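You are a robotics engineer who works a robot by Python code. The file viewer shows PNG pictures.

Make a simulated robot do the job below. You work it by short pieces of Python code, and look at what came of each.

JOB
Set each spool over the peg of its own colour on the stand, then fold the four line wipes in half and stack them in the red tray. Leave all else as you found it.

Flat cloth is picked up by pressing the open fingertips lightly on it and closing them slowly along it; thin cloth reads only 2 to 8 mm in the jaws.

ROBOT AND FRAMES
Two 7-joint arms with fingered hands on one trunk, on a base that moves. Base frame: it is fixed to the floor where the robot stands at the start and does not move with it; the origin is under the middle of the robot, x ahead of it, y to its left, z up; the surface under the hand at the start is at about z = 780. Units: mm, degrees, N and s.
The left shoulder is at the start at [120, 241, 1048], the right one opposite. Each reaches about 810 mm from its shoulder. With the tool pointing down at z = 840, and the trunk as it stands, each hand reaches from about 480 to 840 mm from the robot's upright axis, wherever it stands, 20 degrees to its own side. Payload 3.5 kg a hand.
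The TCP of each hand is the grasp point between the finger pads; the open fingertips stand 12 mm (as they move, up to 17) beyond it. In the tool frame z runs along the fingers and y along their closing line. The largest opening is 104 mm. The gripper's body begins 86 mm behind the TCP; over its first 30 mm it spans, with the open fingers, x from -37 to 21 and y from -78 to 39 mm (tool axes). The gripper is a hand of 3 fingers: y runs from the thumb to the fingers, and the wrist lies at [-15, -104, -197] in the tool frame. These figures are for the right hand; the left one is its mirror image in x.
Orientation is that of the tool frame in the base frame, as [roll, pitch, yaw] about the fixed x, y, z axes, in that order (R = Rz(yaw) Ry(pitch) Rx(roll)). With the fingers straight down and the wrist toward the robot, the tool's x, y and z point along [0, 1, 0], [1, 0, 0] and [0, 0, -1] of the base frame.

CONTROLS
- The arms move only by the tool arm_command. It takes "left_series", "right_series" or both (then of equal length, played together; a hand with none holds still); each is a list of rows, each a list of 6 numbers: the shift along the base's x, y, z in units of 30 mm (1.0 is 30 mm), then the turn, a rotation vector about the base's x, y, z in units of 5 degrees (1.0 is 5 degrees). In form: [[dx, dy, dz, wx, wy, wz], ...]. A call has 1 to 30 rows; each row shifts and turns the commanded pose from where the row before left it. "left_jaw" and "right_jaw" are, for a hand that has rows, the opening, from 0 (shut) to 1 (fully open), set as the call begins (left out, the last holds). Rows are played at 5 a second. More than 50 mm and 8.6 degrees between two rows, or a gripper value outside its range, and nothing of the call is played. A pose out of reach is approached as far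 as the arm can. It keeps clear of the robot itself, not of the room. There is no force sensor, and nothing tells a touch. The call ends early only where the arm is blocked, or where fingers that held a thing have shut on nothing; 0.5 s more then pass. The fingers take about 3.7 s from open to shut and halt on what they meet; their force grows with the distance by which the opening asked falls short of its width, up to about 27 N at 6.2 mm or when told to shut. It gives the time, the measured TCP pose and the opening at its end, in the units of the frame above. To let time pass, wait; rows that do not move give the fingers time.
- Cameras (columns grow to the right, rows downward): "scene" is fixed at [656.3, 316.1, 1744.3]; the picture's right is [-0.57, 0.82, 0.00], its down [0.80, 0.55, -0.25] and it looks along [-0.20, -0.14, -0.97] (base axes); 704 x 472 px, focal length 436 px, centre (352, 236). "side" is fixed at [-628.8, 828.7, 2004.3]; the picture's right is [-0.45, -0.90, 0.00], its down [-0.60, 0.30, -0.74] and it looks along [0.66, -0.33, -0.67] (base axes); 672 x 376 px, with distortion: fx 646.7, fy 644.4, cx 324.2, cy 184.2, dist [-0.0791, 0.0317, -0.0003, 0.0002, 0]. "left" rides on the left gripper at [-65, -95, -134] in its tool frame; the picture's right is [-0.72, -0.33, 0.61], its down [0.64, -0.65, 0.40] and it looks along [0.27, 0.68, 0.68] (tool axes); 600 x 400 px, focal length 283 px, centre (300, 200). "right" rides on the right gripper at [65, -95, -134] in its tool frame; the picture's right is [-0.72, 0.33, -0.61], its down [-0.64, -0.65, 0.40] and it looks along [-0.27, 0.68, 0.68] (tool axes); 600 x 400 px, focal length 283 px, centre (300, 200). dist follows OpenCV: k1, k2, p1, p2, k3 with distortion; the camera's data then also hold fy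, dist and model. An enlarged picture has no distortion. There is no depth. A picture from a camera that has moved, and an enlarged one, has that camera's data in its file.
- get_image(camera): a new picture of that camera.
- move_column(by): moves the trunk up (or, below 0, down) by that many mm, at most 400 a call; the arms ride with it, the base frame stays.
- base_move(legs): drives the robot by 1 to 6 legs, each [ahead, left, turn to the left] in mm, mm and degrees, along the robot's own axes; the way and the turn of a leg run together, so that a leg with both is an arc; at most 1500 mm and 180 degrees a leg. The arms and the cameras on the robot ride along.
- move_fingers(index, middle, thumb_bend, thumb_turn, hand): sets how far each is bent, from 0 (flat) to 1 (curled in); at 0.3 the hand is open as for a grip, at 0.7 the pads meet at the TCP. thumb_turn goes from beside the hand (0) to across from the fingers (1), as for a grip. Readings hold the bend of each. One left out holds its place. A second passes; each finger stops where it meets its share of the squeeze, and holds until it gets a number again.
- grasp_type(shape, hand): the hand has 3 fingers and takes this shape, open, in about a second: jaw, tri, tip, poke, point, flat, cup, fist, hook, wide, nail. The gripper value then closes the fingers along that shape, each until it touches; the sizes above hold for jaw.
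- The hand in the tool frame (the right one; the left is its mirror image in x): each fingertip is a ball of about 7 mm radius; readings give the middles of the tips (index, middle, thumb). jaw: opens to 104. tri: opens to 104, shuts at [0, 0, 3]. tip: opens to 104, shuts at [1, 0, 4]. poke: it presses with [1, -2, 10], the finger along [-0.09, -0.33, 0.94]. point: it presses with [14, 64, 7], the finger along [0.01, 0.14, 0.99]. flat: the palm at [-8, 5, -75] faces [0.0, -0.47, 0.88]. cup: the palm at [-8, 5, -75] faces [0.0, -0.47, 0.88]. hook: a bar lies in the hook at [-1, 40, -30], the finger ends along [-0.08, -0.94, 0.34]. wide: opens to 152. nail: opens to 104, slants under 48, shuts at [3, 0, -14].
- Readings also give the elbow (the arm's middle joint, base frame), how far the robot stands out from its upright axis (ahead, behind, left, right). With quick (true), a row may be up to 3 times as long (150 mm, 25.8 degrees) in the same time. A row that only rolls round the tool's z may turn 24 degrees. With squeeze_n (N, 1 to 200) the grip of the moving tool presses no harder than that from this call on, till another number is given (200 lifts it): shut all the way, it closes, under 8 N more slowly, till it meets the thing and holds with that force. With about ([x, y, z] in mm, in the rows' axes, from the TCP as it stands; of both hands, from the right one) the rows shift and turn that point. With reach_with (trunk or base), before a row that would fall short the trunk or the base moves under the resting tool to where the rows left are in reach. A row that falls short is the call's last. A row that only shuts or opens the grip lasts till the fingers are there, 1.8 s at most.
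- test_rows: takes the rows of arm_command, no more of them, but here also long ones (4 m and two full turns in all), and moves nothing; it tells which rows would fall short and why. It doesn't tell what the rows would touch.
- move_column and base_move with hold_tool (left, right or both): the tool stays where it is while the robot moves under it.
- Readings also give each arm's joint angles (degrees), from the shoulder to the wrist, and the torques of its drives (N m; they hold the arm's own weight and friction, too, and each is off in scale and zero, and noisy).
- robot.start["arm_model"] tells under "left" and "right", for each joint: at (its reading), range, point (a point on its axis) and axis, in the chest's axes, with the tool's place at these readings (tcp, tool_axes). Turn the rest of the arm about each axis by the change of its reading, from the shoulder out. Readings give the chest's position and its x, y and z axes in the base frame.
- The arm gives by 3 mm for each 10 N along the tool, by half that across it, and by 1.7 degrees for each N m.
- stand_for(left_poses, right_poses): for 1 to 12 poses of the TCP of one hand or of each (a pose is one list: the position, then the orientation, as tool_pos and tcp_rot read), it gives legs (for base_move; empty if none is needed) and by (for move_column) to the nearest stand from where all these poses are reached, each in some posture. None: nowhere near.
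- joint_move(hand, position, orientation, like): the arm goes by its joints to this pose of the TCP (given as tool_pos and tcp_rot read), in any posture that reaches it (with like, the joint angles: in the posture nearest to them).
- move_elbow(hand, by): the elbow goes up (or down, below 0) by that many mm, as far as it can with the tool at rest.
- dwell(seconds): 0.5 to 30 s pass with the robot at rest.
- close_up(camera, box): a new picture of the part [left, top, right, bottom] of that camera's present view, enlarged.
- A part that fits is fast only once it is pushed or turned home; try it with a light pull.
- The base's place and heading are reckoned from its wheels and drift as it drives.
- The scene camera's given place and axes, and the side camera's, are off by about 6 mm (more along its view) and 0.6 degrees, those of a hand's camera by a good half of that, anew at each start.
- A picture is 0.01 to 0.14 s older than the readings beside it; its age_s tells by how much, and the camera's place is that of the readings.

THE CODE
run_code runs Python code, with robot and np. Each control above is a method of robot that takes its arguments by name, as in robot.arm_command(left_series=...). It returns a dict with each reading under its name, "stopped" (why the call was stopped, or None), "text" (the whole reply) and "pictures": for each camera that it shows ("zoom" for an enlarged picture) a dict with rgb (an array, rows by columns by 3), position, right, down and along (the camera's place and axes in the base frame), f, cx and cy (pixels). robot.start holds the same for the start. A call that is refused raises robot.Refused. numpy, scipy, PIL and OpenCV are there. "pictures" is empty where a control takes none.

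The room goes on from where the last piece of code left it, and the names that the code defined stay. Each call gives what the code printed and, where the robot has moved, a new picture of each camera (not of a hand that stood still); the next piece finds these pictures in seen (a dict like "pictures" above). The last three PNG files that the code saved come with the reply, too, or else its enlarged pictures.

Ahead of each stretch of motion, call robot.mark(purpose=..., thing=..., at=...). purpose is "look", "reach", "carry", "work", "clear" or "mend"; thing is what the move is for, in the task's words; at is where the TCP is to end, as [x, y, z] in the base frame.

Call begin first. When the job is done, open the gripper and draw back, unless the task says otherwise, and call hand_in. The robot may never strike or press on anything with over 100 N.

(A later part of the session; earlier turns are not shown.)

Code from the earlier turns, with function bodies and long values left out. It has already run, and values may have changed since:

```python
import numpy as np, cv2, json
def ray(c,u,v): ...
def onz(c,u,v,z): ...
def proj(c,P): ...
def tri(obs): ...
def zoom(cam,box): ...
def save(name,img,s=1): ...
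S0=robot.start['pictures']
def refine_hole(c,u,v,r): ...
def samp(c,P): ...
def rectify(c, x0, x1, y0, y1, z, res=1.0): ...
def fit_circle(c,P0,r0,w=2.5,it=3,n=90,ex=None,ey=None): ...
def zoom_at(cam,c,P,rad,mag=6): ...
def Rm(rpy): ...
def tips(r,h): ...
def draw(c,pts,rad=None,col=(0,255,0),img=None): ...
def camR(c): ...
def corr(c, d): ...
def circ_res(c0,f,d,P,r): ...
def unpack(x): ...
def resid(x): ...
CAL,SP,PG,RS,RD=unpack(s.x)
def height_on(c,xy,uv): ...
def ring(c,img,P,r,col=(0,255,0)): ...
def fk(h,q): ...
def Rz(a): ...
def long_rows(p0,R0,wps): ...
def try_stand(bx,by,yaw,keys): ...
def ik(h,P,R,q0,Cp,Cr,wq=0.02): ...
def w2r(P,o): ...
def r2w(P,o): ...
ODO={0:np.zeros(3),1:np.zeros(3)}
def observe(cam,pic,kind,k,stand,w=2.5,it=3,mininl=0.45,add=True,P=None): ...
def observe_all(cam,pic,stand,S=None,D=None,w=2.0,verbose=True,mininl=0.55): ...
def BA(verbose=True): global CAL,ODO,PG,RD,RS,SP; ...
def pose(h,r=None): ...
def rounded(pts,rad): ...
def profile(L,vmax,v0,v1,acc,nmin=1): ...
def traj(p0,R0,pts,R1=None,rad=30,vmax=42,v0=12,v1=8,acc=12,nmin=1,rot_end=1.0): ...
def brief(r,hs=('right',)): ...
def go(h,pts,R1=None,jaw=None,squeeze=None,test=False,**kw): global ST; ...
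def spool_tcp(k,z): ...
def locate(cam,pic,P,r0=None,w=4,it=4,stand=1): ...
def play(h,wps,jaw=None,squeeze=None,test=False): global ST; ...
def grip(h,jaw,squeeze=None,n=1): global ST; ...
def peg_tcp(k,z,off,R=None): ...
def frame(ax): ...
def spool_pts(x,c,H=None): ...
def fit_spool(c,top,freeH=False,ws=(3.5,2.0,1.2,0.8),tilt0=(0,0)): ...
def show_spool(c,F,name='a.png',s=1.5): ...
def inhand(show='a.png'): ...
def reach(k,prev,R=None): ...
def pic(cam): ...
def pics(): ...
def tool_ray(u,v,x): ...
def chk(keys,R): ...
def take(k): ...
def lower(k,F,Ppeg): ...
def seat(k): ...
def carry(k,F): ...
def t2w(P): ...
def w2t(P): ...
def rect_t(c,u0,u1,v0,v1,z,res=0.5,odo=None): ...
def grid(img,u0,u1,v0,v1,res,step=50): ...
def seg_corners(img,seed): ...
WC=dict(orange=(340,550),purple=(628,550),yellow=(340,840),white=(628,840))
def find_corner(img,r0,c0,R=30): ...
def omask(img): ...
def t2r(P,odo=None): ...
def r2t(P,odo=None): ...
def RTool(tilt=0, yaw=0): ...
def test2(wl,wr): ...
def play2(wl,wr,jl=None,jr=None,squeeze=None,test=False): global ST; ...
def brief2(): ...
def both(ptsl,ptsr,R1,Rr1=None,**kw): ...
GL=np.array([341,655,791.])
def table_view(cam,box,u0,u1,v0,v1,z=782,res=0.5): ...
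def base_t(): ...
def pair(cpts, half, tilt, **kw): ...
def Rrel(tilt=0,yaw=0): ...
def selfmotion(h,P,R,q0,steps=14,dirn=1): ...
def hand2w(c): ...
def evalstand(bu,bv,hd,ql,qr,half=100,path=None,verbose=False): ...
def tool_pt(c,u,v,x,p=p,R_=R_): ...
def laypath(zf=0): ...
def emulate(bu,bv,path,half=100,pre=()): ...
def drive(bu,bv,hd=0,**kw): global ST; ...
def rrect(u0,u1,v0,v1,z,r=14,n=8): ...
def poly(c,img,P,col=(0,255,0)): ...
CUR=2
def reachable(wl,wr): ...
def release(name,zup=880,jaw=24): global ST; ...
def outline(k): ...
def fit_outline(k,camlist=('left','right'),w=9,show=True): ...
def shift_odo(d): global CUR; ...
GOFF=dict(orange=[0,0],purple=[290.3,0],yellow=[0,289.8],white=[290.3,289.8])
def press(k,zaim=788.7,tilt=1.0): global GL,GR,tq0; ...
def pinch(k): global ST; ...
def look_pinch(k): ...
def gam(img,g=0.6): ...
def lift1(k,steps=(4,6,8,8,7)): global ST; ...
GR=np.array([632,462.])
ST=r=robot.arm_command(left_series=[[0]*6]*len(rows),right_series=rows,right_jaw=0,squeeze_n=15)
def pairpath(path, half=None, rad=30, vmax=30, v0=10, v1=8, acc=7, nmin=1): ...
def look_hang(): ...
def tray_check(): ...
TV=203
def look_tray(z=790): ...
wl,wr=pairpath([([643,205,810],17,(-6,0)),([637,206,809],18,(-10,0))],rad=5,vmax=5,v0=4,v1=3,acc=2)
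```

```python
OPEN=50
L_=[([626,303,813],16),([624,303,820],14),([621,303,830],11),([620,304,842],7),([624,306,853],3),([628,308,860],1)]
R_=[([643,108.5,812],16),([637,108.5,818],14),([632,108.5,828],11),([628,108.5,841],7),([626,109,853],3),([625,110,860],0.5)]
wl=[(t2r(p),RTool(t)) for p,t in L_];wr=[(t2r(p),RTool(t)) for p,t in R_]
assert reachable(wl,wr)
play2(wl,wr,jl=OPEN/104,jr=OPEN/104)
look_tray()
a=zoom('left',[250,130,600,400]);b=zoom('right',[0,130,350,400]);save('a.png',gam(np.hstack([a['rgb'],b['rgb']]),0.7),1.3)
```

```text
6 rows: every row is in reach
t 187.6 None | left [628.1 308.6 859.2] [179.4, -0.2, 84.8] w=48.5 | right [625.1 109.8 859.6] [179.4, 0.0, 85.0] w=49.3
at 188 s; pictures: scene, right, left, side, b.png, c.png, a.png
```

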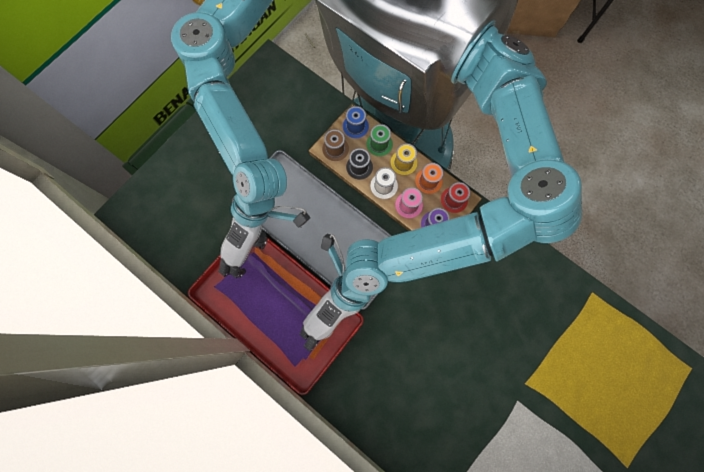

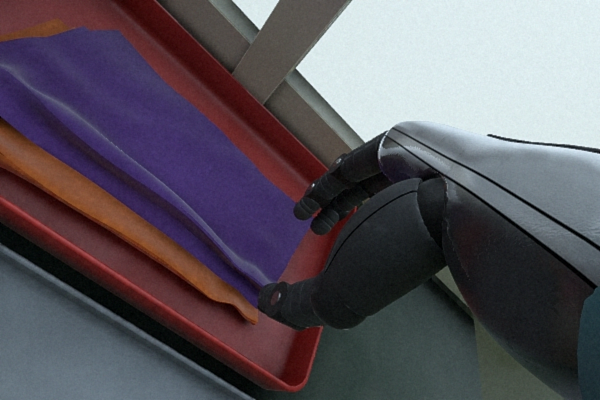

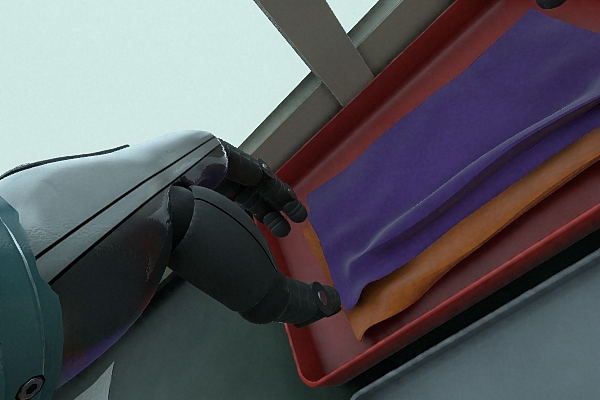

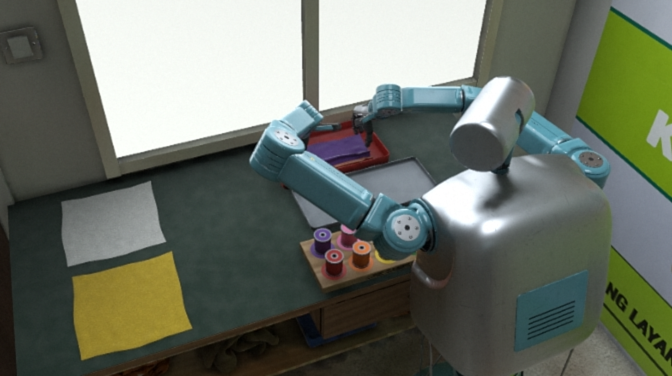

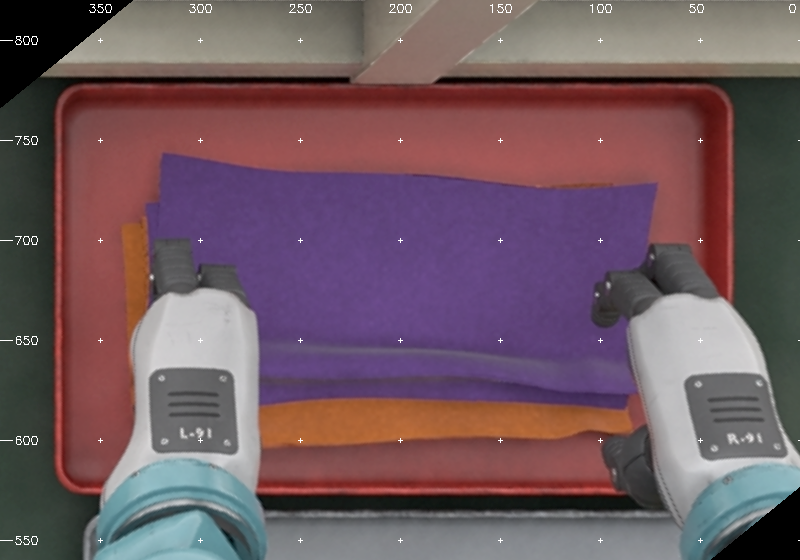

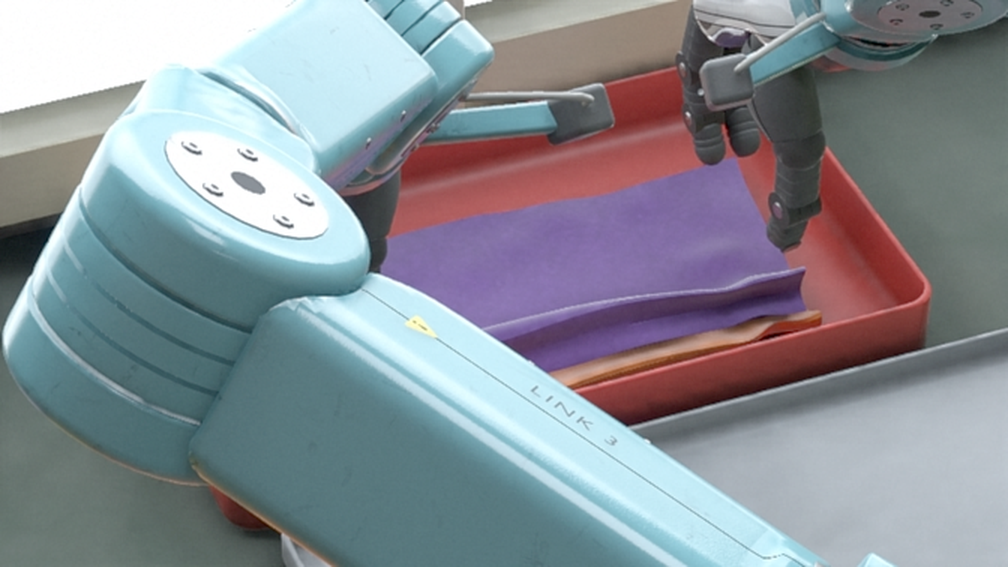

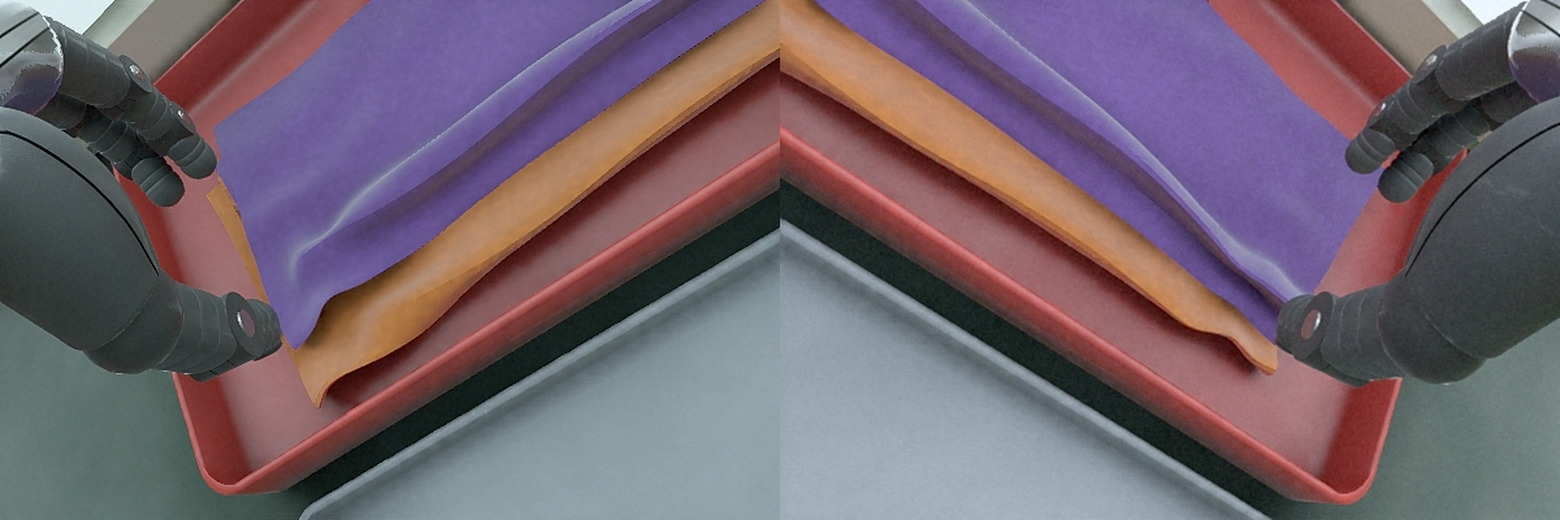

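```python
robot.mark(purpose='reach',thing='white line wipe',at=list(t2r([627,745,791])))
r=drive(-38,678)
o=fit_outline('white')
save('b.png',gam(table_view('scene',[180,215,372,402],540,820,0,400,792),0.8))
save('c.png',gam(zoom('side',[255,110,395,195])['rgb'],0.7),1.5)
```

```text
t 191.2 None | left [626.3 940.3 860.1] [179.2, -0.2, 84.0] w=48.5 | right [620.4 742.2 860.3] [179.2, 0.0, 84.2] w=49.3
base (array([-36.63748927, 685.80435277]), np.float64(-0.44164014357897585))
left outline offset [ 2.42  1.46 -0.55] n 166 of 169
right outline offset [ 2.66  0.83 -0.25] n 160 of 169
at 191 s; pictures: scene, right, left, side, a.png, b.png, c.png
```

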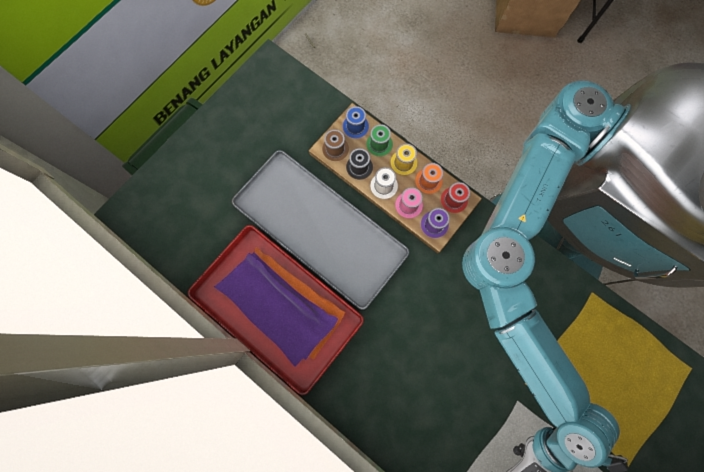

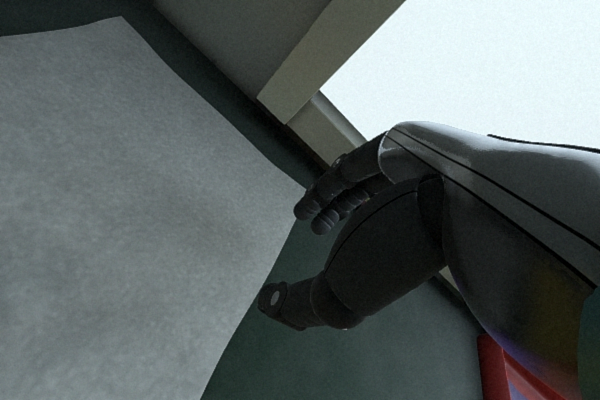

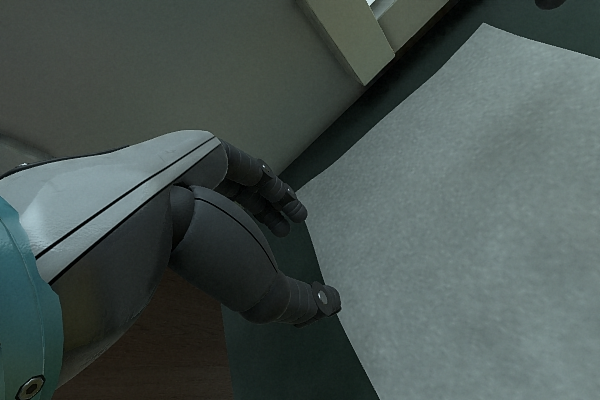

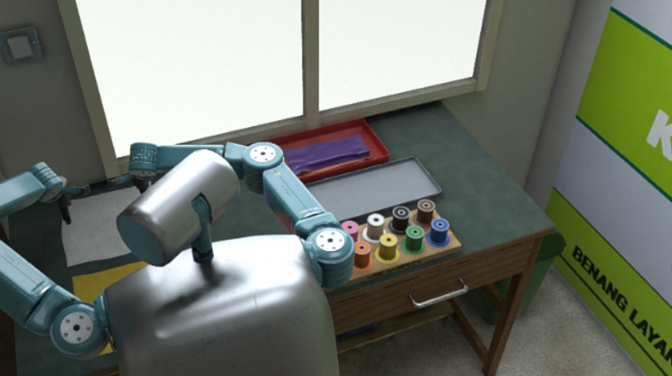

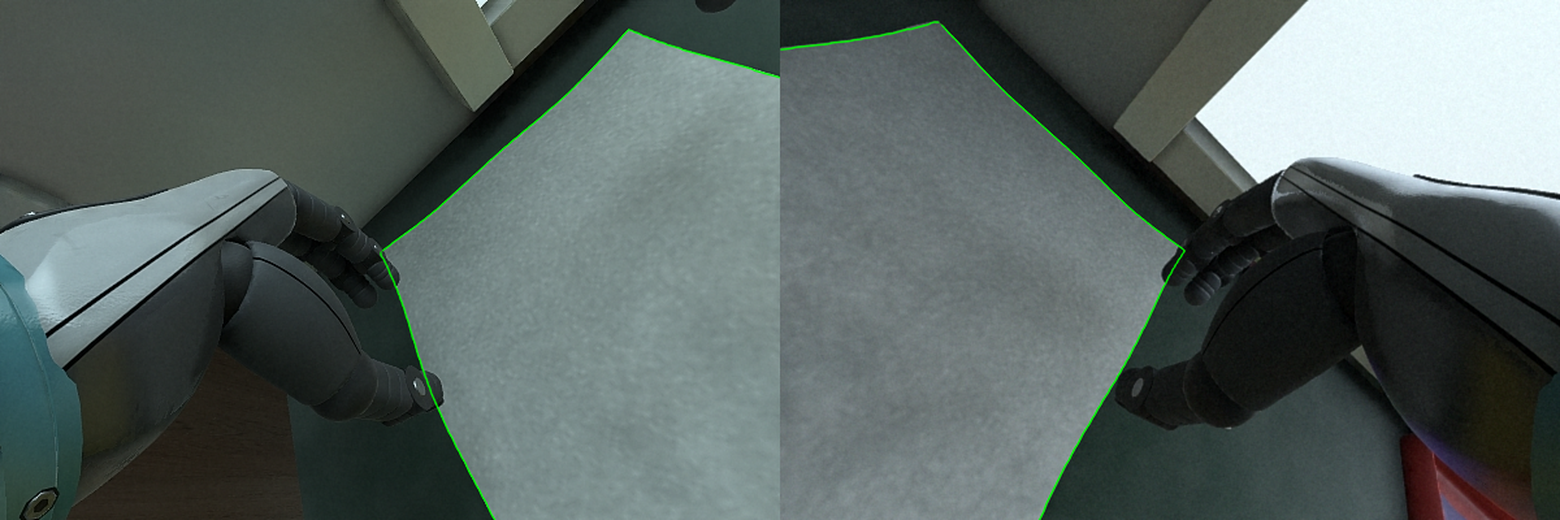

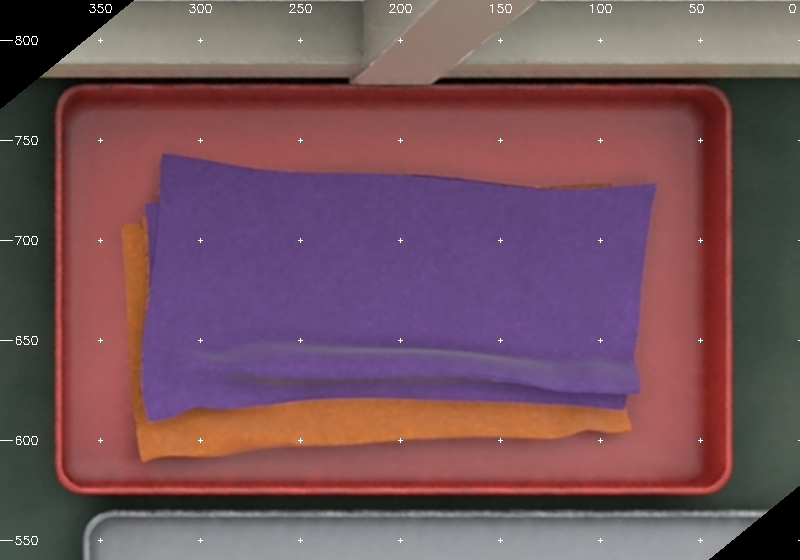

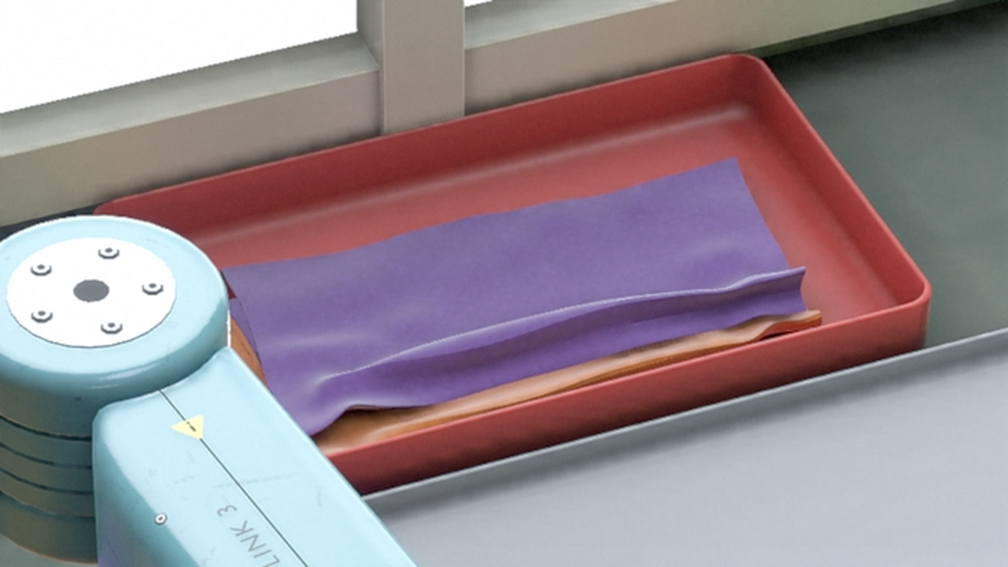

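```python
def shift_odo3(x,ctr):
    # wipe seen displaced by x=(du,dv,dtheta) about ctr (table frame): fold it into the odometry offset
    global CUR
    a=np.array([*ctr,782.]); Pn=t2r(a+[x[0],x[1],0]); n=max(ODO)+1
    od=np.array([0,0,ODO[CUR][2]+x[2]]); od[:2]=(Pn-w2r(t2w(a),od))[:2]; ODO[n]=od; CUR=n
shift_odo3((o['left']+o['right'])/2,outline('white').mean(0)[:2])
def press(k,zaim=789.0,tl=0.6,tr=0.4,opening=42):
    global GL,GR
    GL=np.array([342.5,653.5])+GOFF[k]; GR=np.array([338.0,455])+GOFF[k]; RL_,RR_=RTool(tl),RTool(tr)
    robot.mark(purpose='reach',thing=k+' line wipe',at=list(t2r([*GR,791])))
    z0=min(pose('left')[0][2],pose('right')[0][2])
    wl,wr=both([t2r([*GL,max(z0-25,812)]),t2r([*GL,800])],[t2r([*GR,max(z0-25,812)]),t2r([*GR,800])],RL_,RR_,rad=15,vmax=26,v0=10,v1=9,acc=7)
    for z in(795,792,790,zaim): wl.append((t2r([*GL,z]),RL_));wr.append((t2r([*GR,z]),RR_))
    assert reachable(wl,wr)
    r=play2(wl,wr,jl=opening/104,jr=opening/104)
    for h in('left','right'): print(r[h+'_fingertips'],r2t(tips(r,h)).round(1).tolist())
def pinch(k,sq=15):
    global ST
    robot.mark(purpose='work',thing=k+' line wipe',at=list(t2r([*GR,791])))
    rows=[[0]*6]*3+[[0,0,-0.3/30,0,0,0]]*3+[[0]*6]*3
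    ST=r=robot.arm_command(left_series=rows,right_series=rows,left_jaw=0,right_jaw=0,squeeze_n=sq); brief2()
    for h in('left','right'): print(r[h+'_fingertips'],r[h+'_bend'])
press('white')
```

```text
9 rows: every row is in reach
t 193.5 None | left [633.6 943.9 792.4] [179.3, 0.1, 84.6] w=41.1 | right [628.4 745.8 792.4] [179.4, -0.1, 84.7] w=41.8
[[-5.9, 28.1, 3.2], [10.5, 27.6, 3.6], [-0.1, -28.8, 2.7]] [[661.7, 938.0, 789.6], [661.2, 954.4, 789.1], [604.8, 943.7, 789.3]]
[[5.8, 26.9, 4.2], [-11.1, 28.2, 4.3], [-0.2, -28.7, 1.8]] [[655.3, 751.7, 788.5], [656.7, 734.8, 788.4], [599.7, 745.5, 790.3]]
at 193 s; pictures: scene, right, left, side
```

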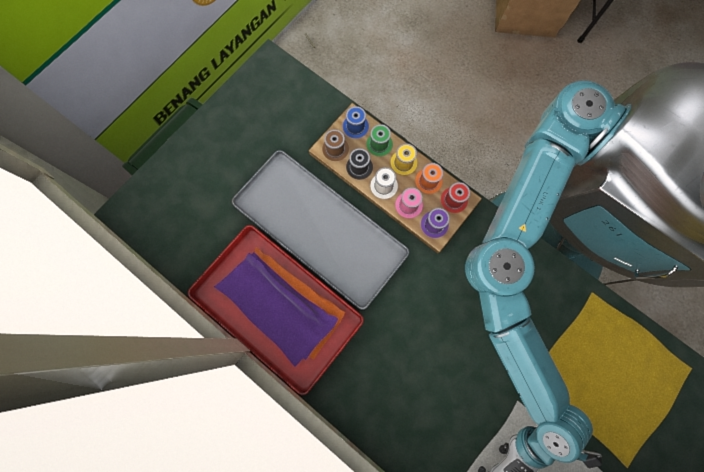

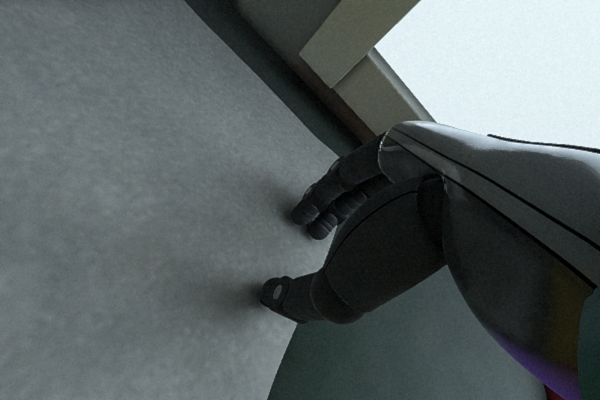

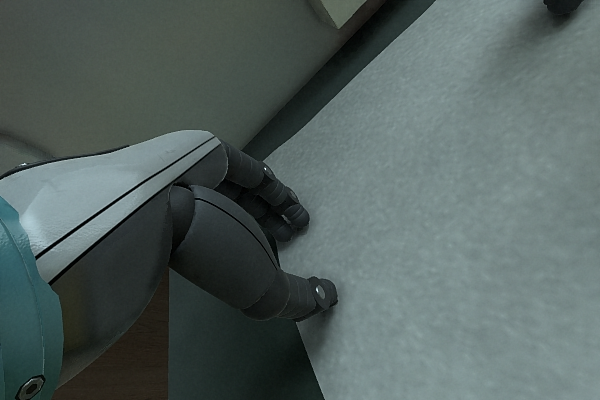

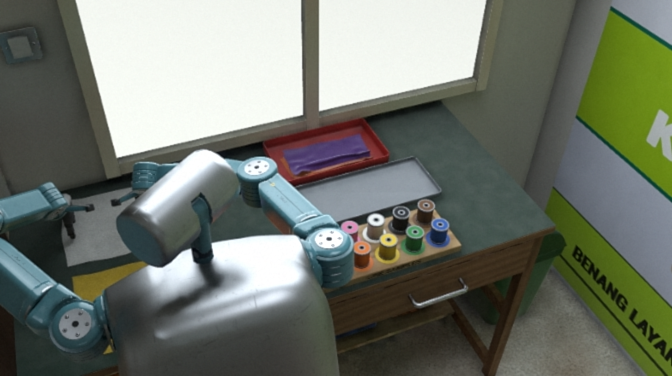

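```python
pinch('white')
def look_pinch2(k):
    a=zoom('left',[230,180,410,320]);b=zoom('right',[190,180,370,320]);save('a.png',gam(np.hstack([a['rgb'],b['rgb']]),0.65),1.3)
    u,v=WC[k]; ims=[]
    for cam in('left','right','side'):
        if cam=='side':
            cc=corr(S0[cam],CAL[cam]); c=corr(zoom_at(cam,cc,t2w([u,v,782]),185),CAL[cam]); od=None
        else: c=corr(pic(cam),CAL[cam]); od=ODO[CUR]
        img=grid(gam(rect_t(c,u-145,u+145,v-145,v+145,782,0.55,od),0.7),u-145,u+145,v-145,v+145,0.55); P=outline(k)
        cv2.polylines(img,[np.stack([(v+145-P[:,1])/.55,(u+145-P[:,0])/.55],1).astype(np.int32)],True,(0,255,0),1); ims.append(img)
    save('b.png',np.hstack(ims))
look_pinch2('white')
```

```text
t 197.4 None | left [632.8 941.8 793.6] [179.1, 0.3, 84.5] w=0.0 | right [627.1 745.9 791.1] [179.3, -0.1, 84.8] w=0.0
[[-4.3, 1.8, 3.6], [11.2, 3.9, 5.0], [1.8, -12.1, 4.5]] [0.7, 0.71, 0.7, 1.0]
[[6.0, -5.2, 1.5], [-9.5, -4.0, 2.6], [-2.0, -11.3, 1.6]] [0.73, 0.73, 0.65, 1.0]
at 197 s; pictures: scene, right, left, side, a.png, b.png
```

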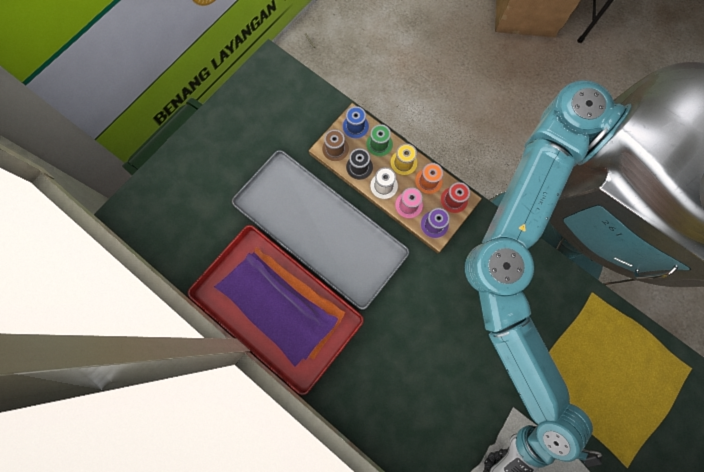

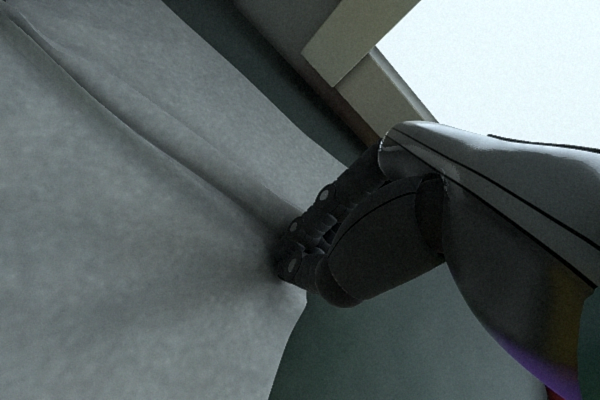

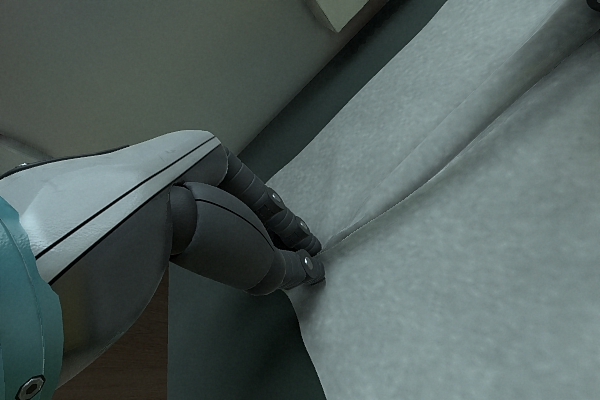

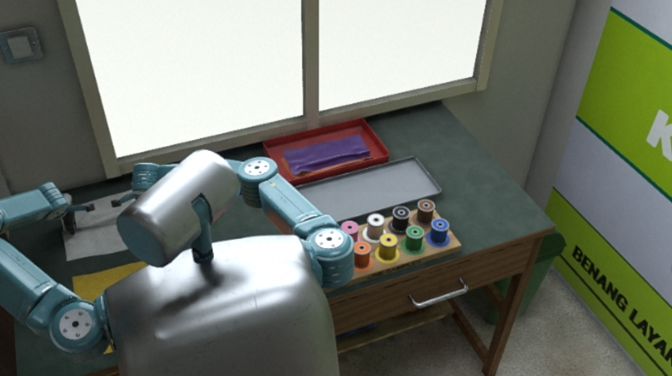

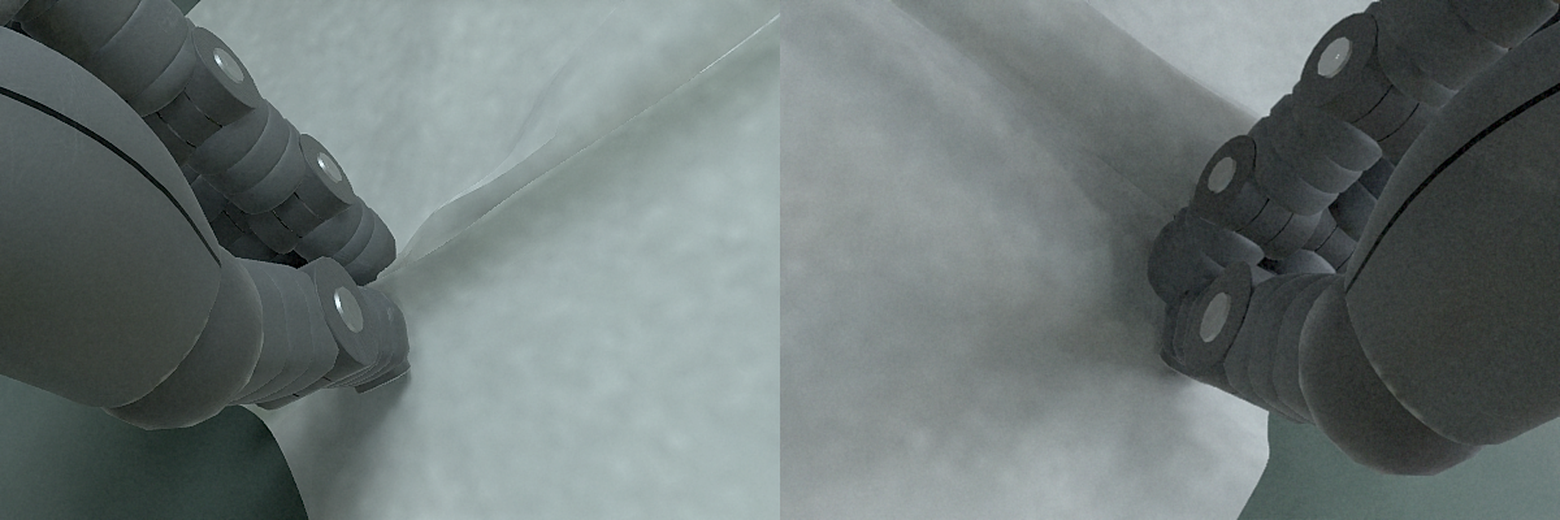

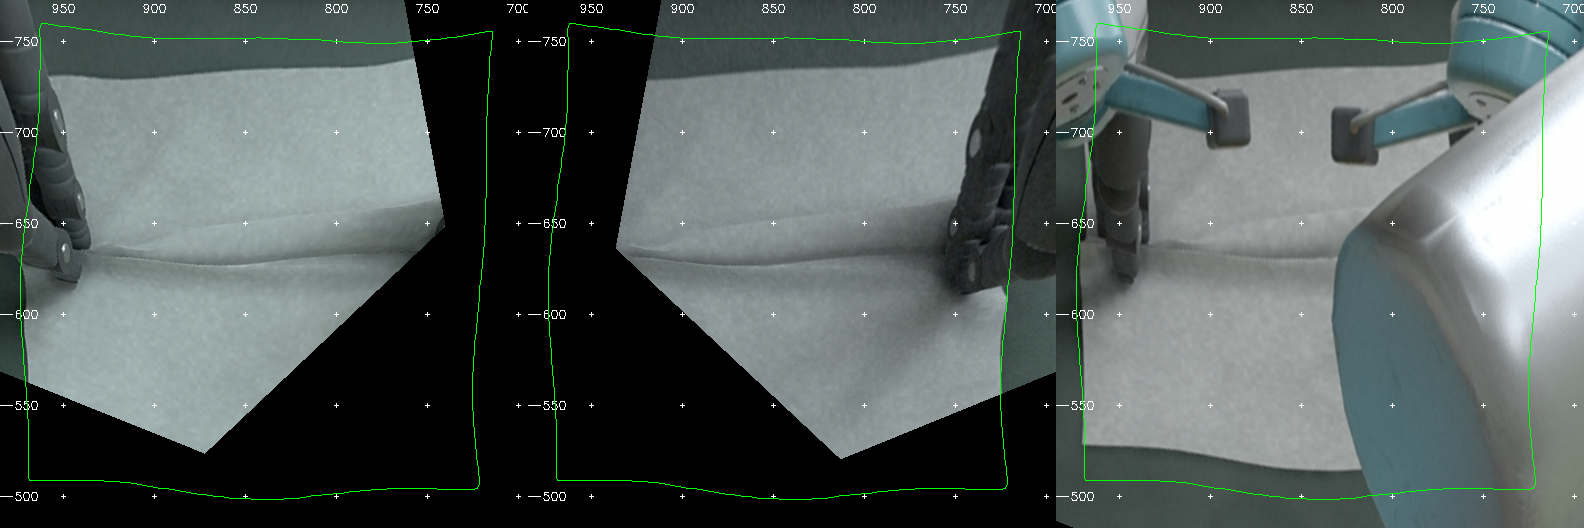

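```python
robot.mark(purpose='mend',thing='white line wipe',at=list(t2r([*GR,791])))
ST=r=robot.arm_command(right_series=[[0]*6]*8,right_jaw=44/104); brief2()
print(r['right_fingertips'],r['right_bend'],r2t(tips(r,'right')).round(1).tolist())
look_pinch2('white')
a=zoom('right',[150,130,390,340]);save('a.png',gam(a['rgb'],0.65),1.8)
```

```text
t 200.4 None | left [632.8 941.9 793.6] [179.2, 0.3, 84.5] w=0.0 | right [628.9 745.4 791.9] [179.0, 0.0, 84.7] w=31.5
[[5.5, 24.9, 3.1], [-10.9, 25.2, 3.4], [1.4, -16.0, 1.6]] [0.56, 0.56, 0.62, 1.0] [[653.9, 751.0, 789.2], [654.2, 734.6, 788.9], [613.0, 746.8, 790.0]]
at 200 s; pictures: scene, right, side, b.png, a.png
```

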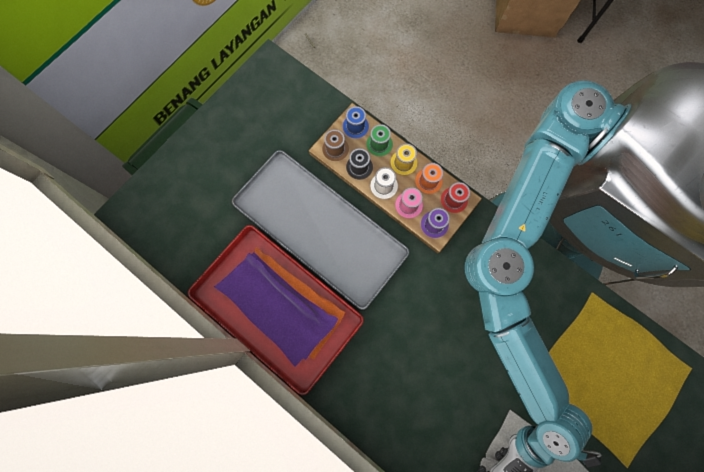

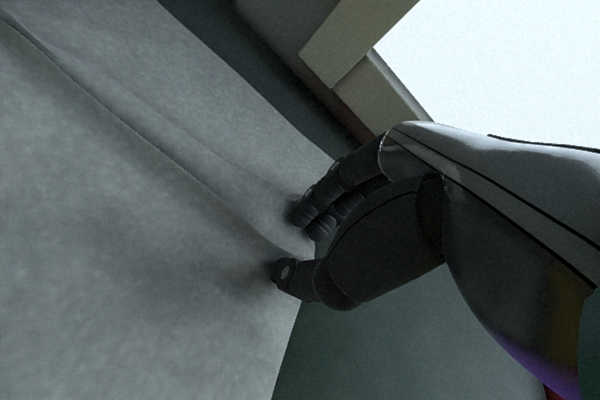

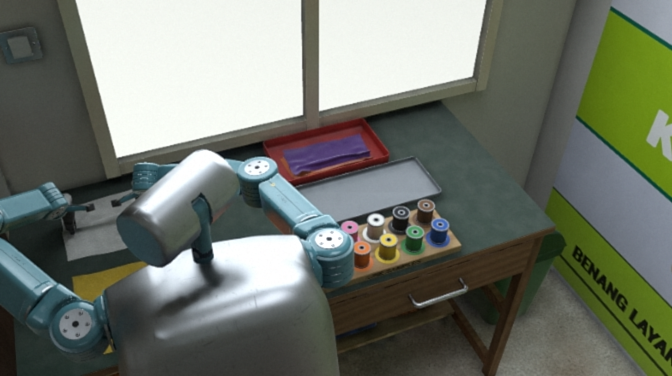

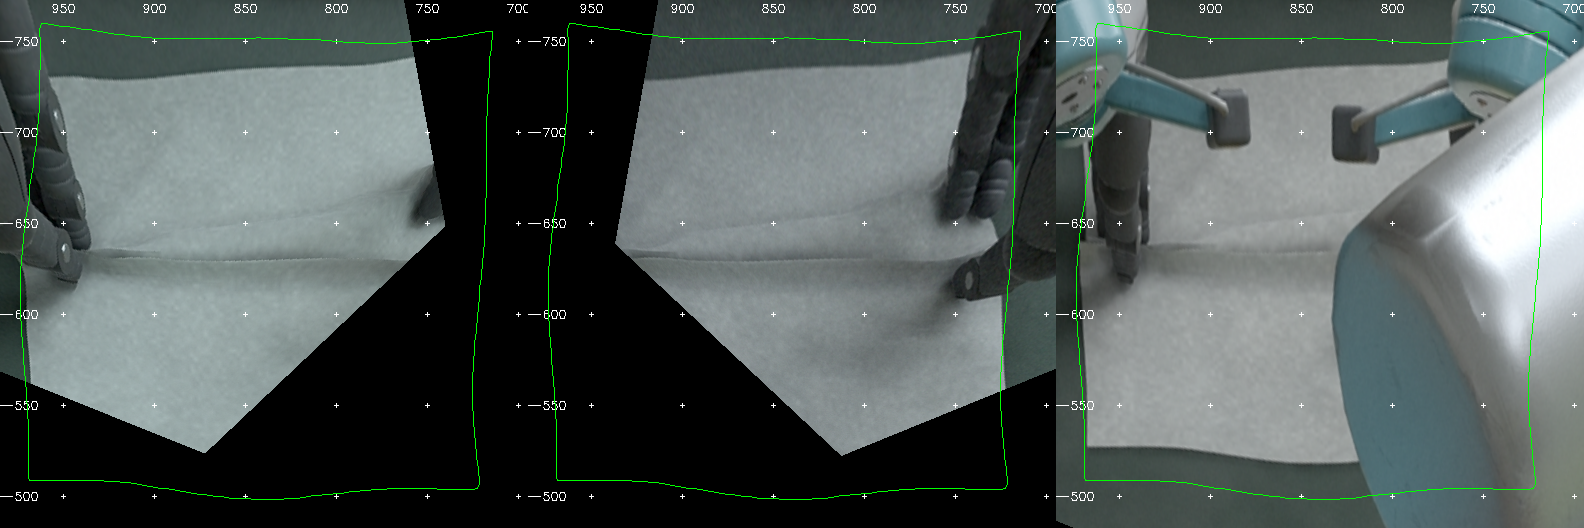

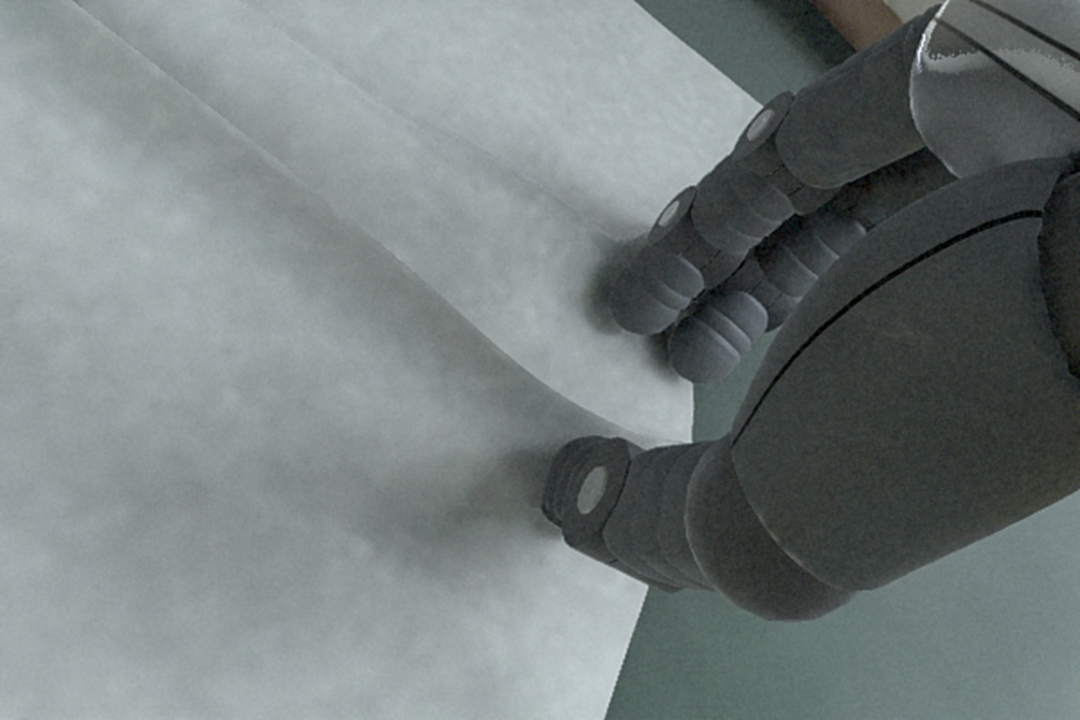

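```python
print(w2t(onz(corr(seen['scene'],CAL['scene']),511.5,409.5,782)))
aim=t2r([*GR,788.1]);Ra=RTool(0.4)
GR=np.array([636,748.]); R=RTool(-0.5)
w=[(t2r([630,745.5,795]),RTool(0.1)),(t2r([634,747,799]),R),(t2r([*GR,797]),R),(t2r([*GR,793]),R),(t2r([*GR,791]),R),(t2r([*GR,789.8]),R)]
ST=r=robot.arm_command(right_series=long_rows(aim,Ra,w),right_jaw=34/104); brief2()
print(r['right_fingertips'],r['right_bend'],r2t(tips(r,'right')).round(1).tolist())
save('c.png',gam(zoom('right',[150,130,390,340])['rgb'],0.65),1.3)
rows=[[0]*6]*2+[[0,0,-0.3/30,0,0,0]]*3+[[0]*6]*2
ST=r=robot.arm_command(right_series=rows,right_jaw=0); brief2()
print(r['right_fingertips'],r['right_bend'])
look_pinch2('white')
```

```text
[525.82192764 720.15499023 782.        ]
t 201.8 None | left [632.8 941.9 793.6] [179.2, 0.3, 84.5] w=0.0 | right [636.  748.5 792.4] [-179.9, -0.2, 84.7] w=34.0
[[6.3, 23.7, 4.3], [-10.9, 24.1, 4.1], [0.3, -25.5, 3.2]] [0.57, 0.57, 0.57, 1.0] [[659.7, 754.9, 788.1], [660.1, 737.7, 788.2], [610.5, 748.8, 789.2]]
t 205.0 None | left [632.8 941.9 793.6] [179.1, 0.3, 84.5] w=0.0 | right [635.4 748.4 791.7] [-179.5, 0.1, 84.7] w=0.0
[[8.9, -3.2, 1.7], [-10.7, 0.6, 3.2], [-1.2, -13.5, 2.3]] [0.71, 0.72, 0.65, 1.0]
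at 205 s; pictures: scene, right, side, c.png, a.png, b.png
```

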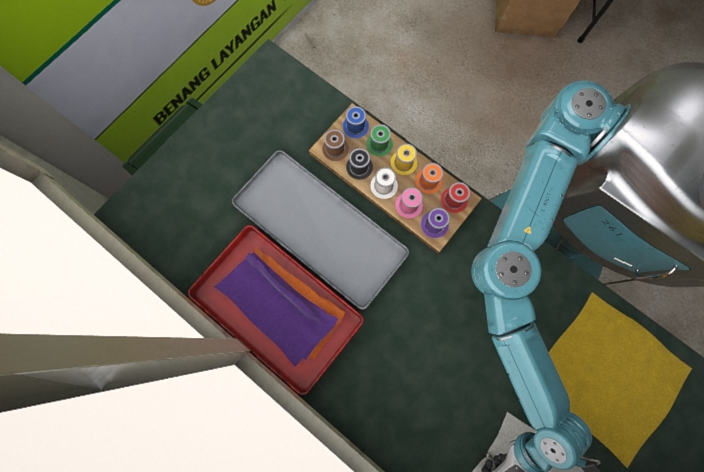

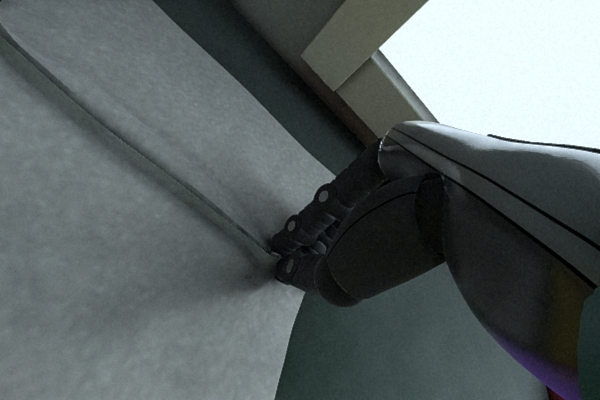

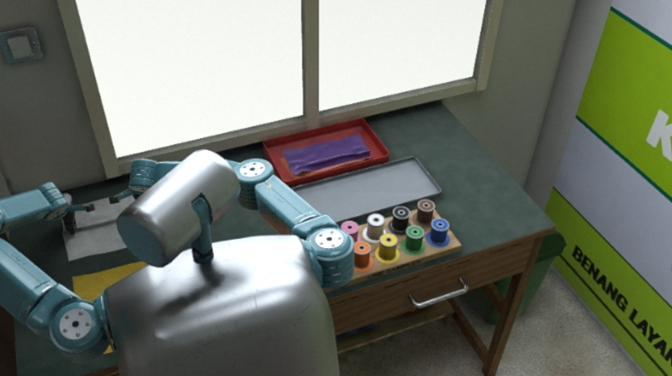

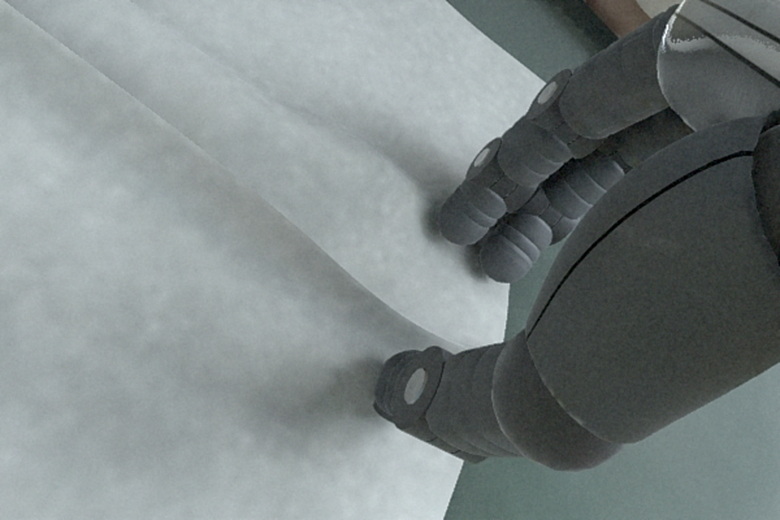

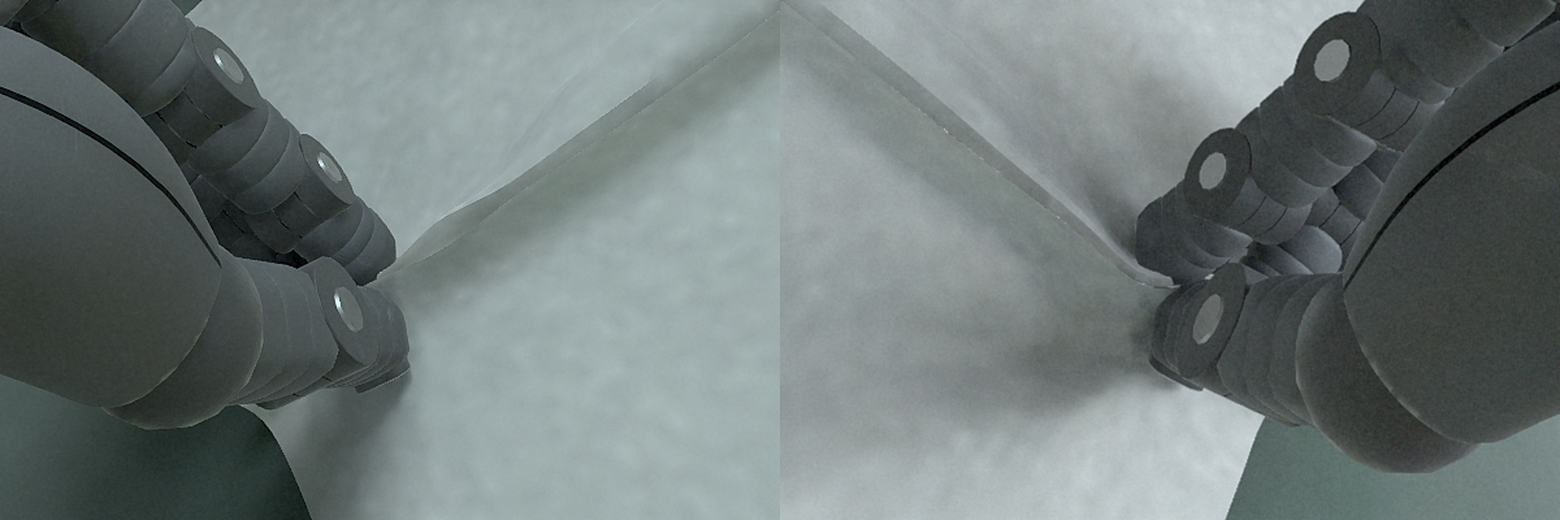

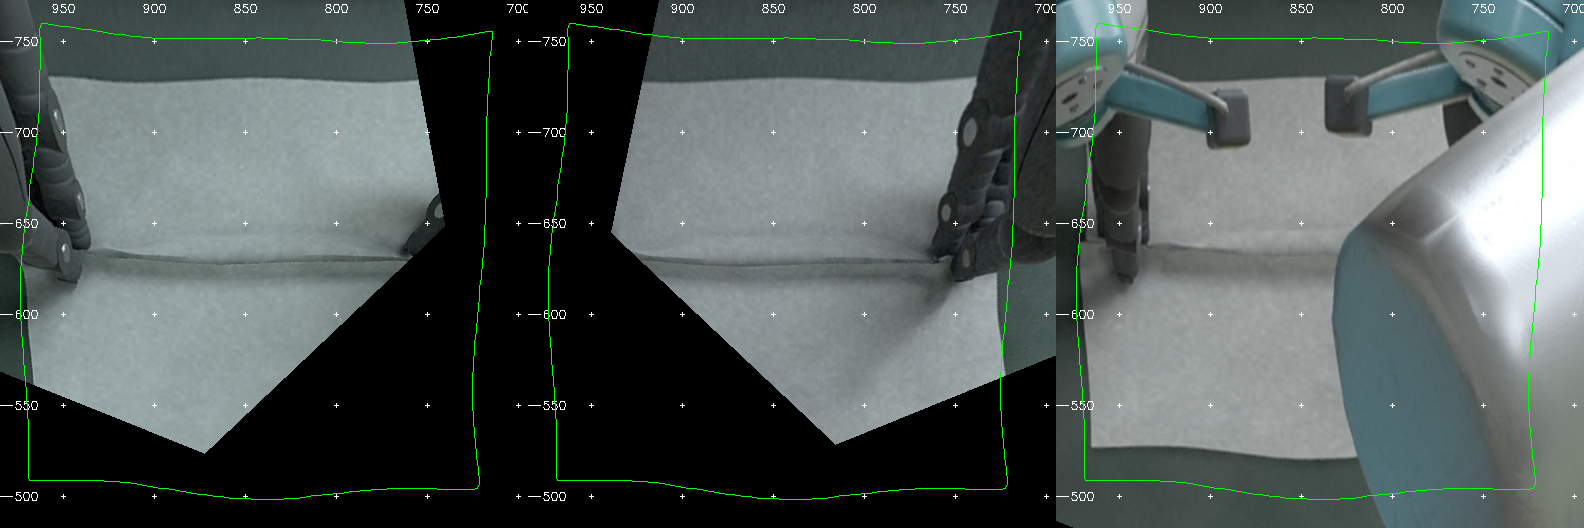

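```python
lift1('white',steps=(5,7,9,10,9))
```

```text
t 206.5 None | left [632.6 943.6 828.3] [179.5, 0.1, 84.6] w=0.0 | right [635.9 748.8 829.4] [-179.5, 0.1, 84.7] w=0.0
[[-4.3, 1.8, 3.6], [10.7, 2.9, 4.4], [1.8, -12.1, 4.5]] [0.7, 0.71, 0.7, 1.0]
[[8.9, -3.2, 1.7], [-10.7, 0.6, 3.2], [-1.2, -13.5, 2.3]] [0.71, 0.72, 0.65, 1.0]
at 207 s; pictures: scene, right, left, side, a.png, b.png
```

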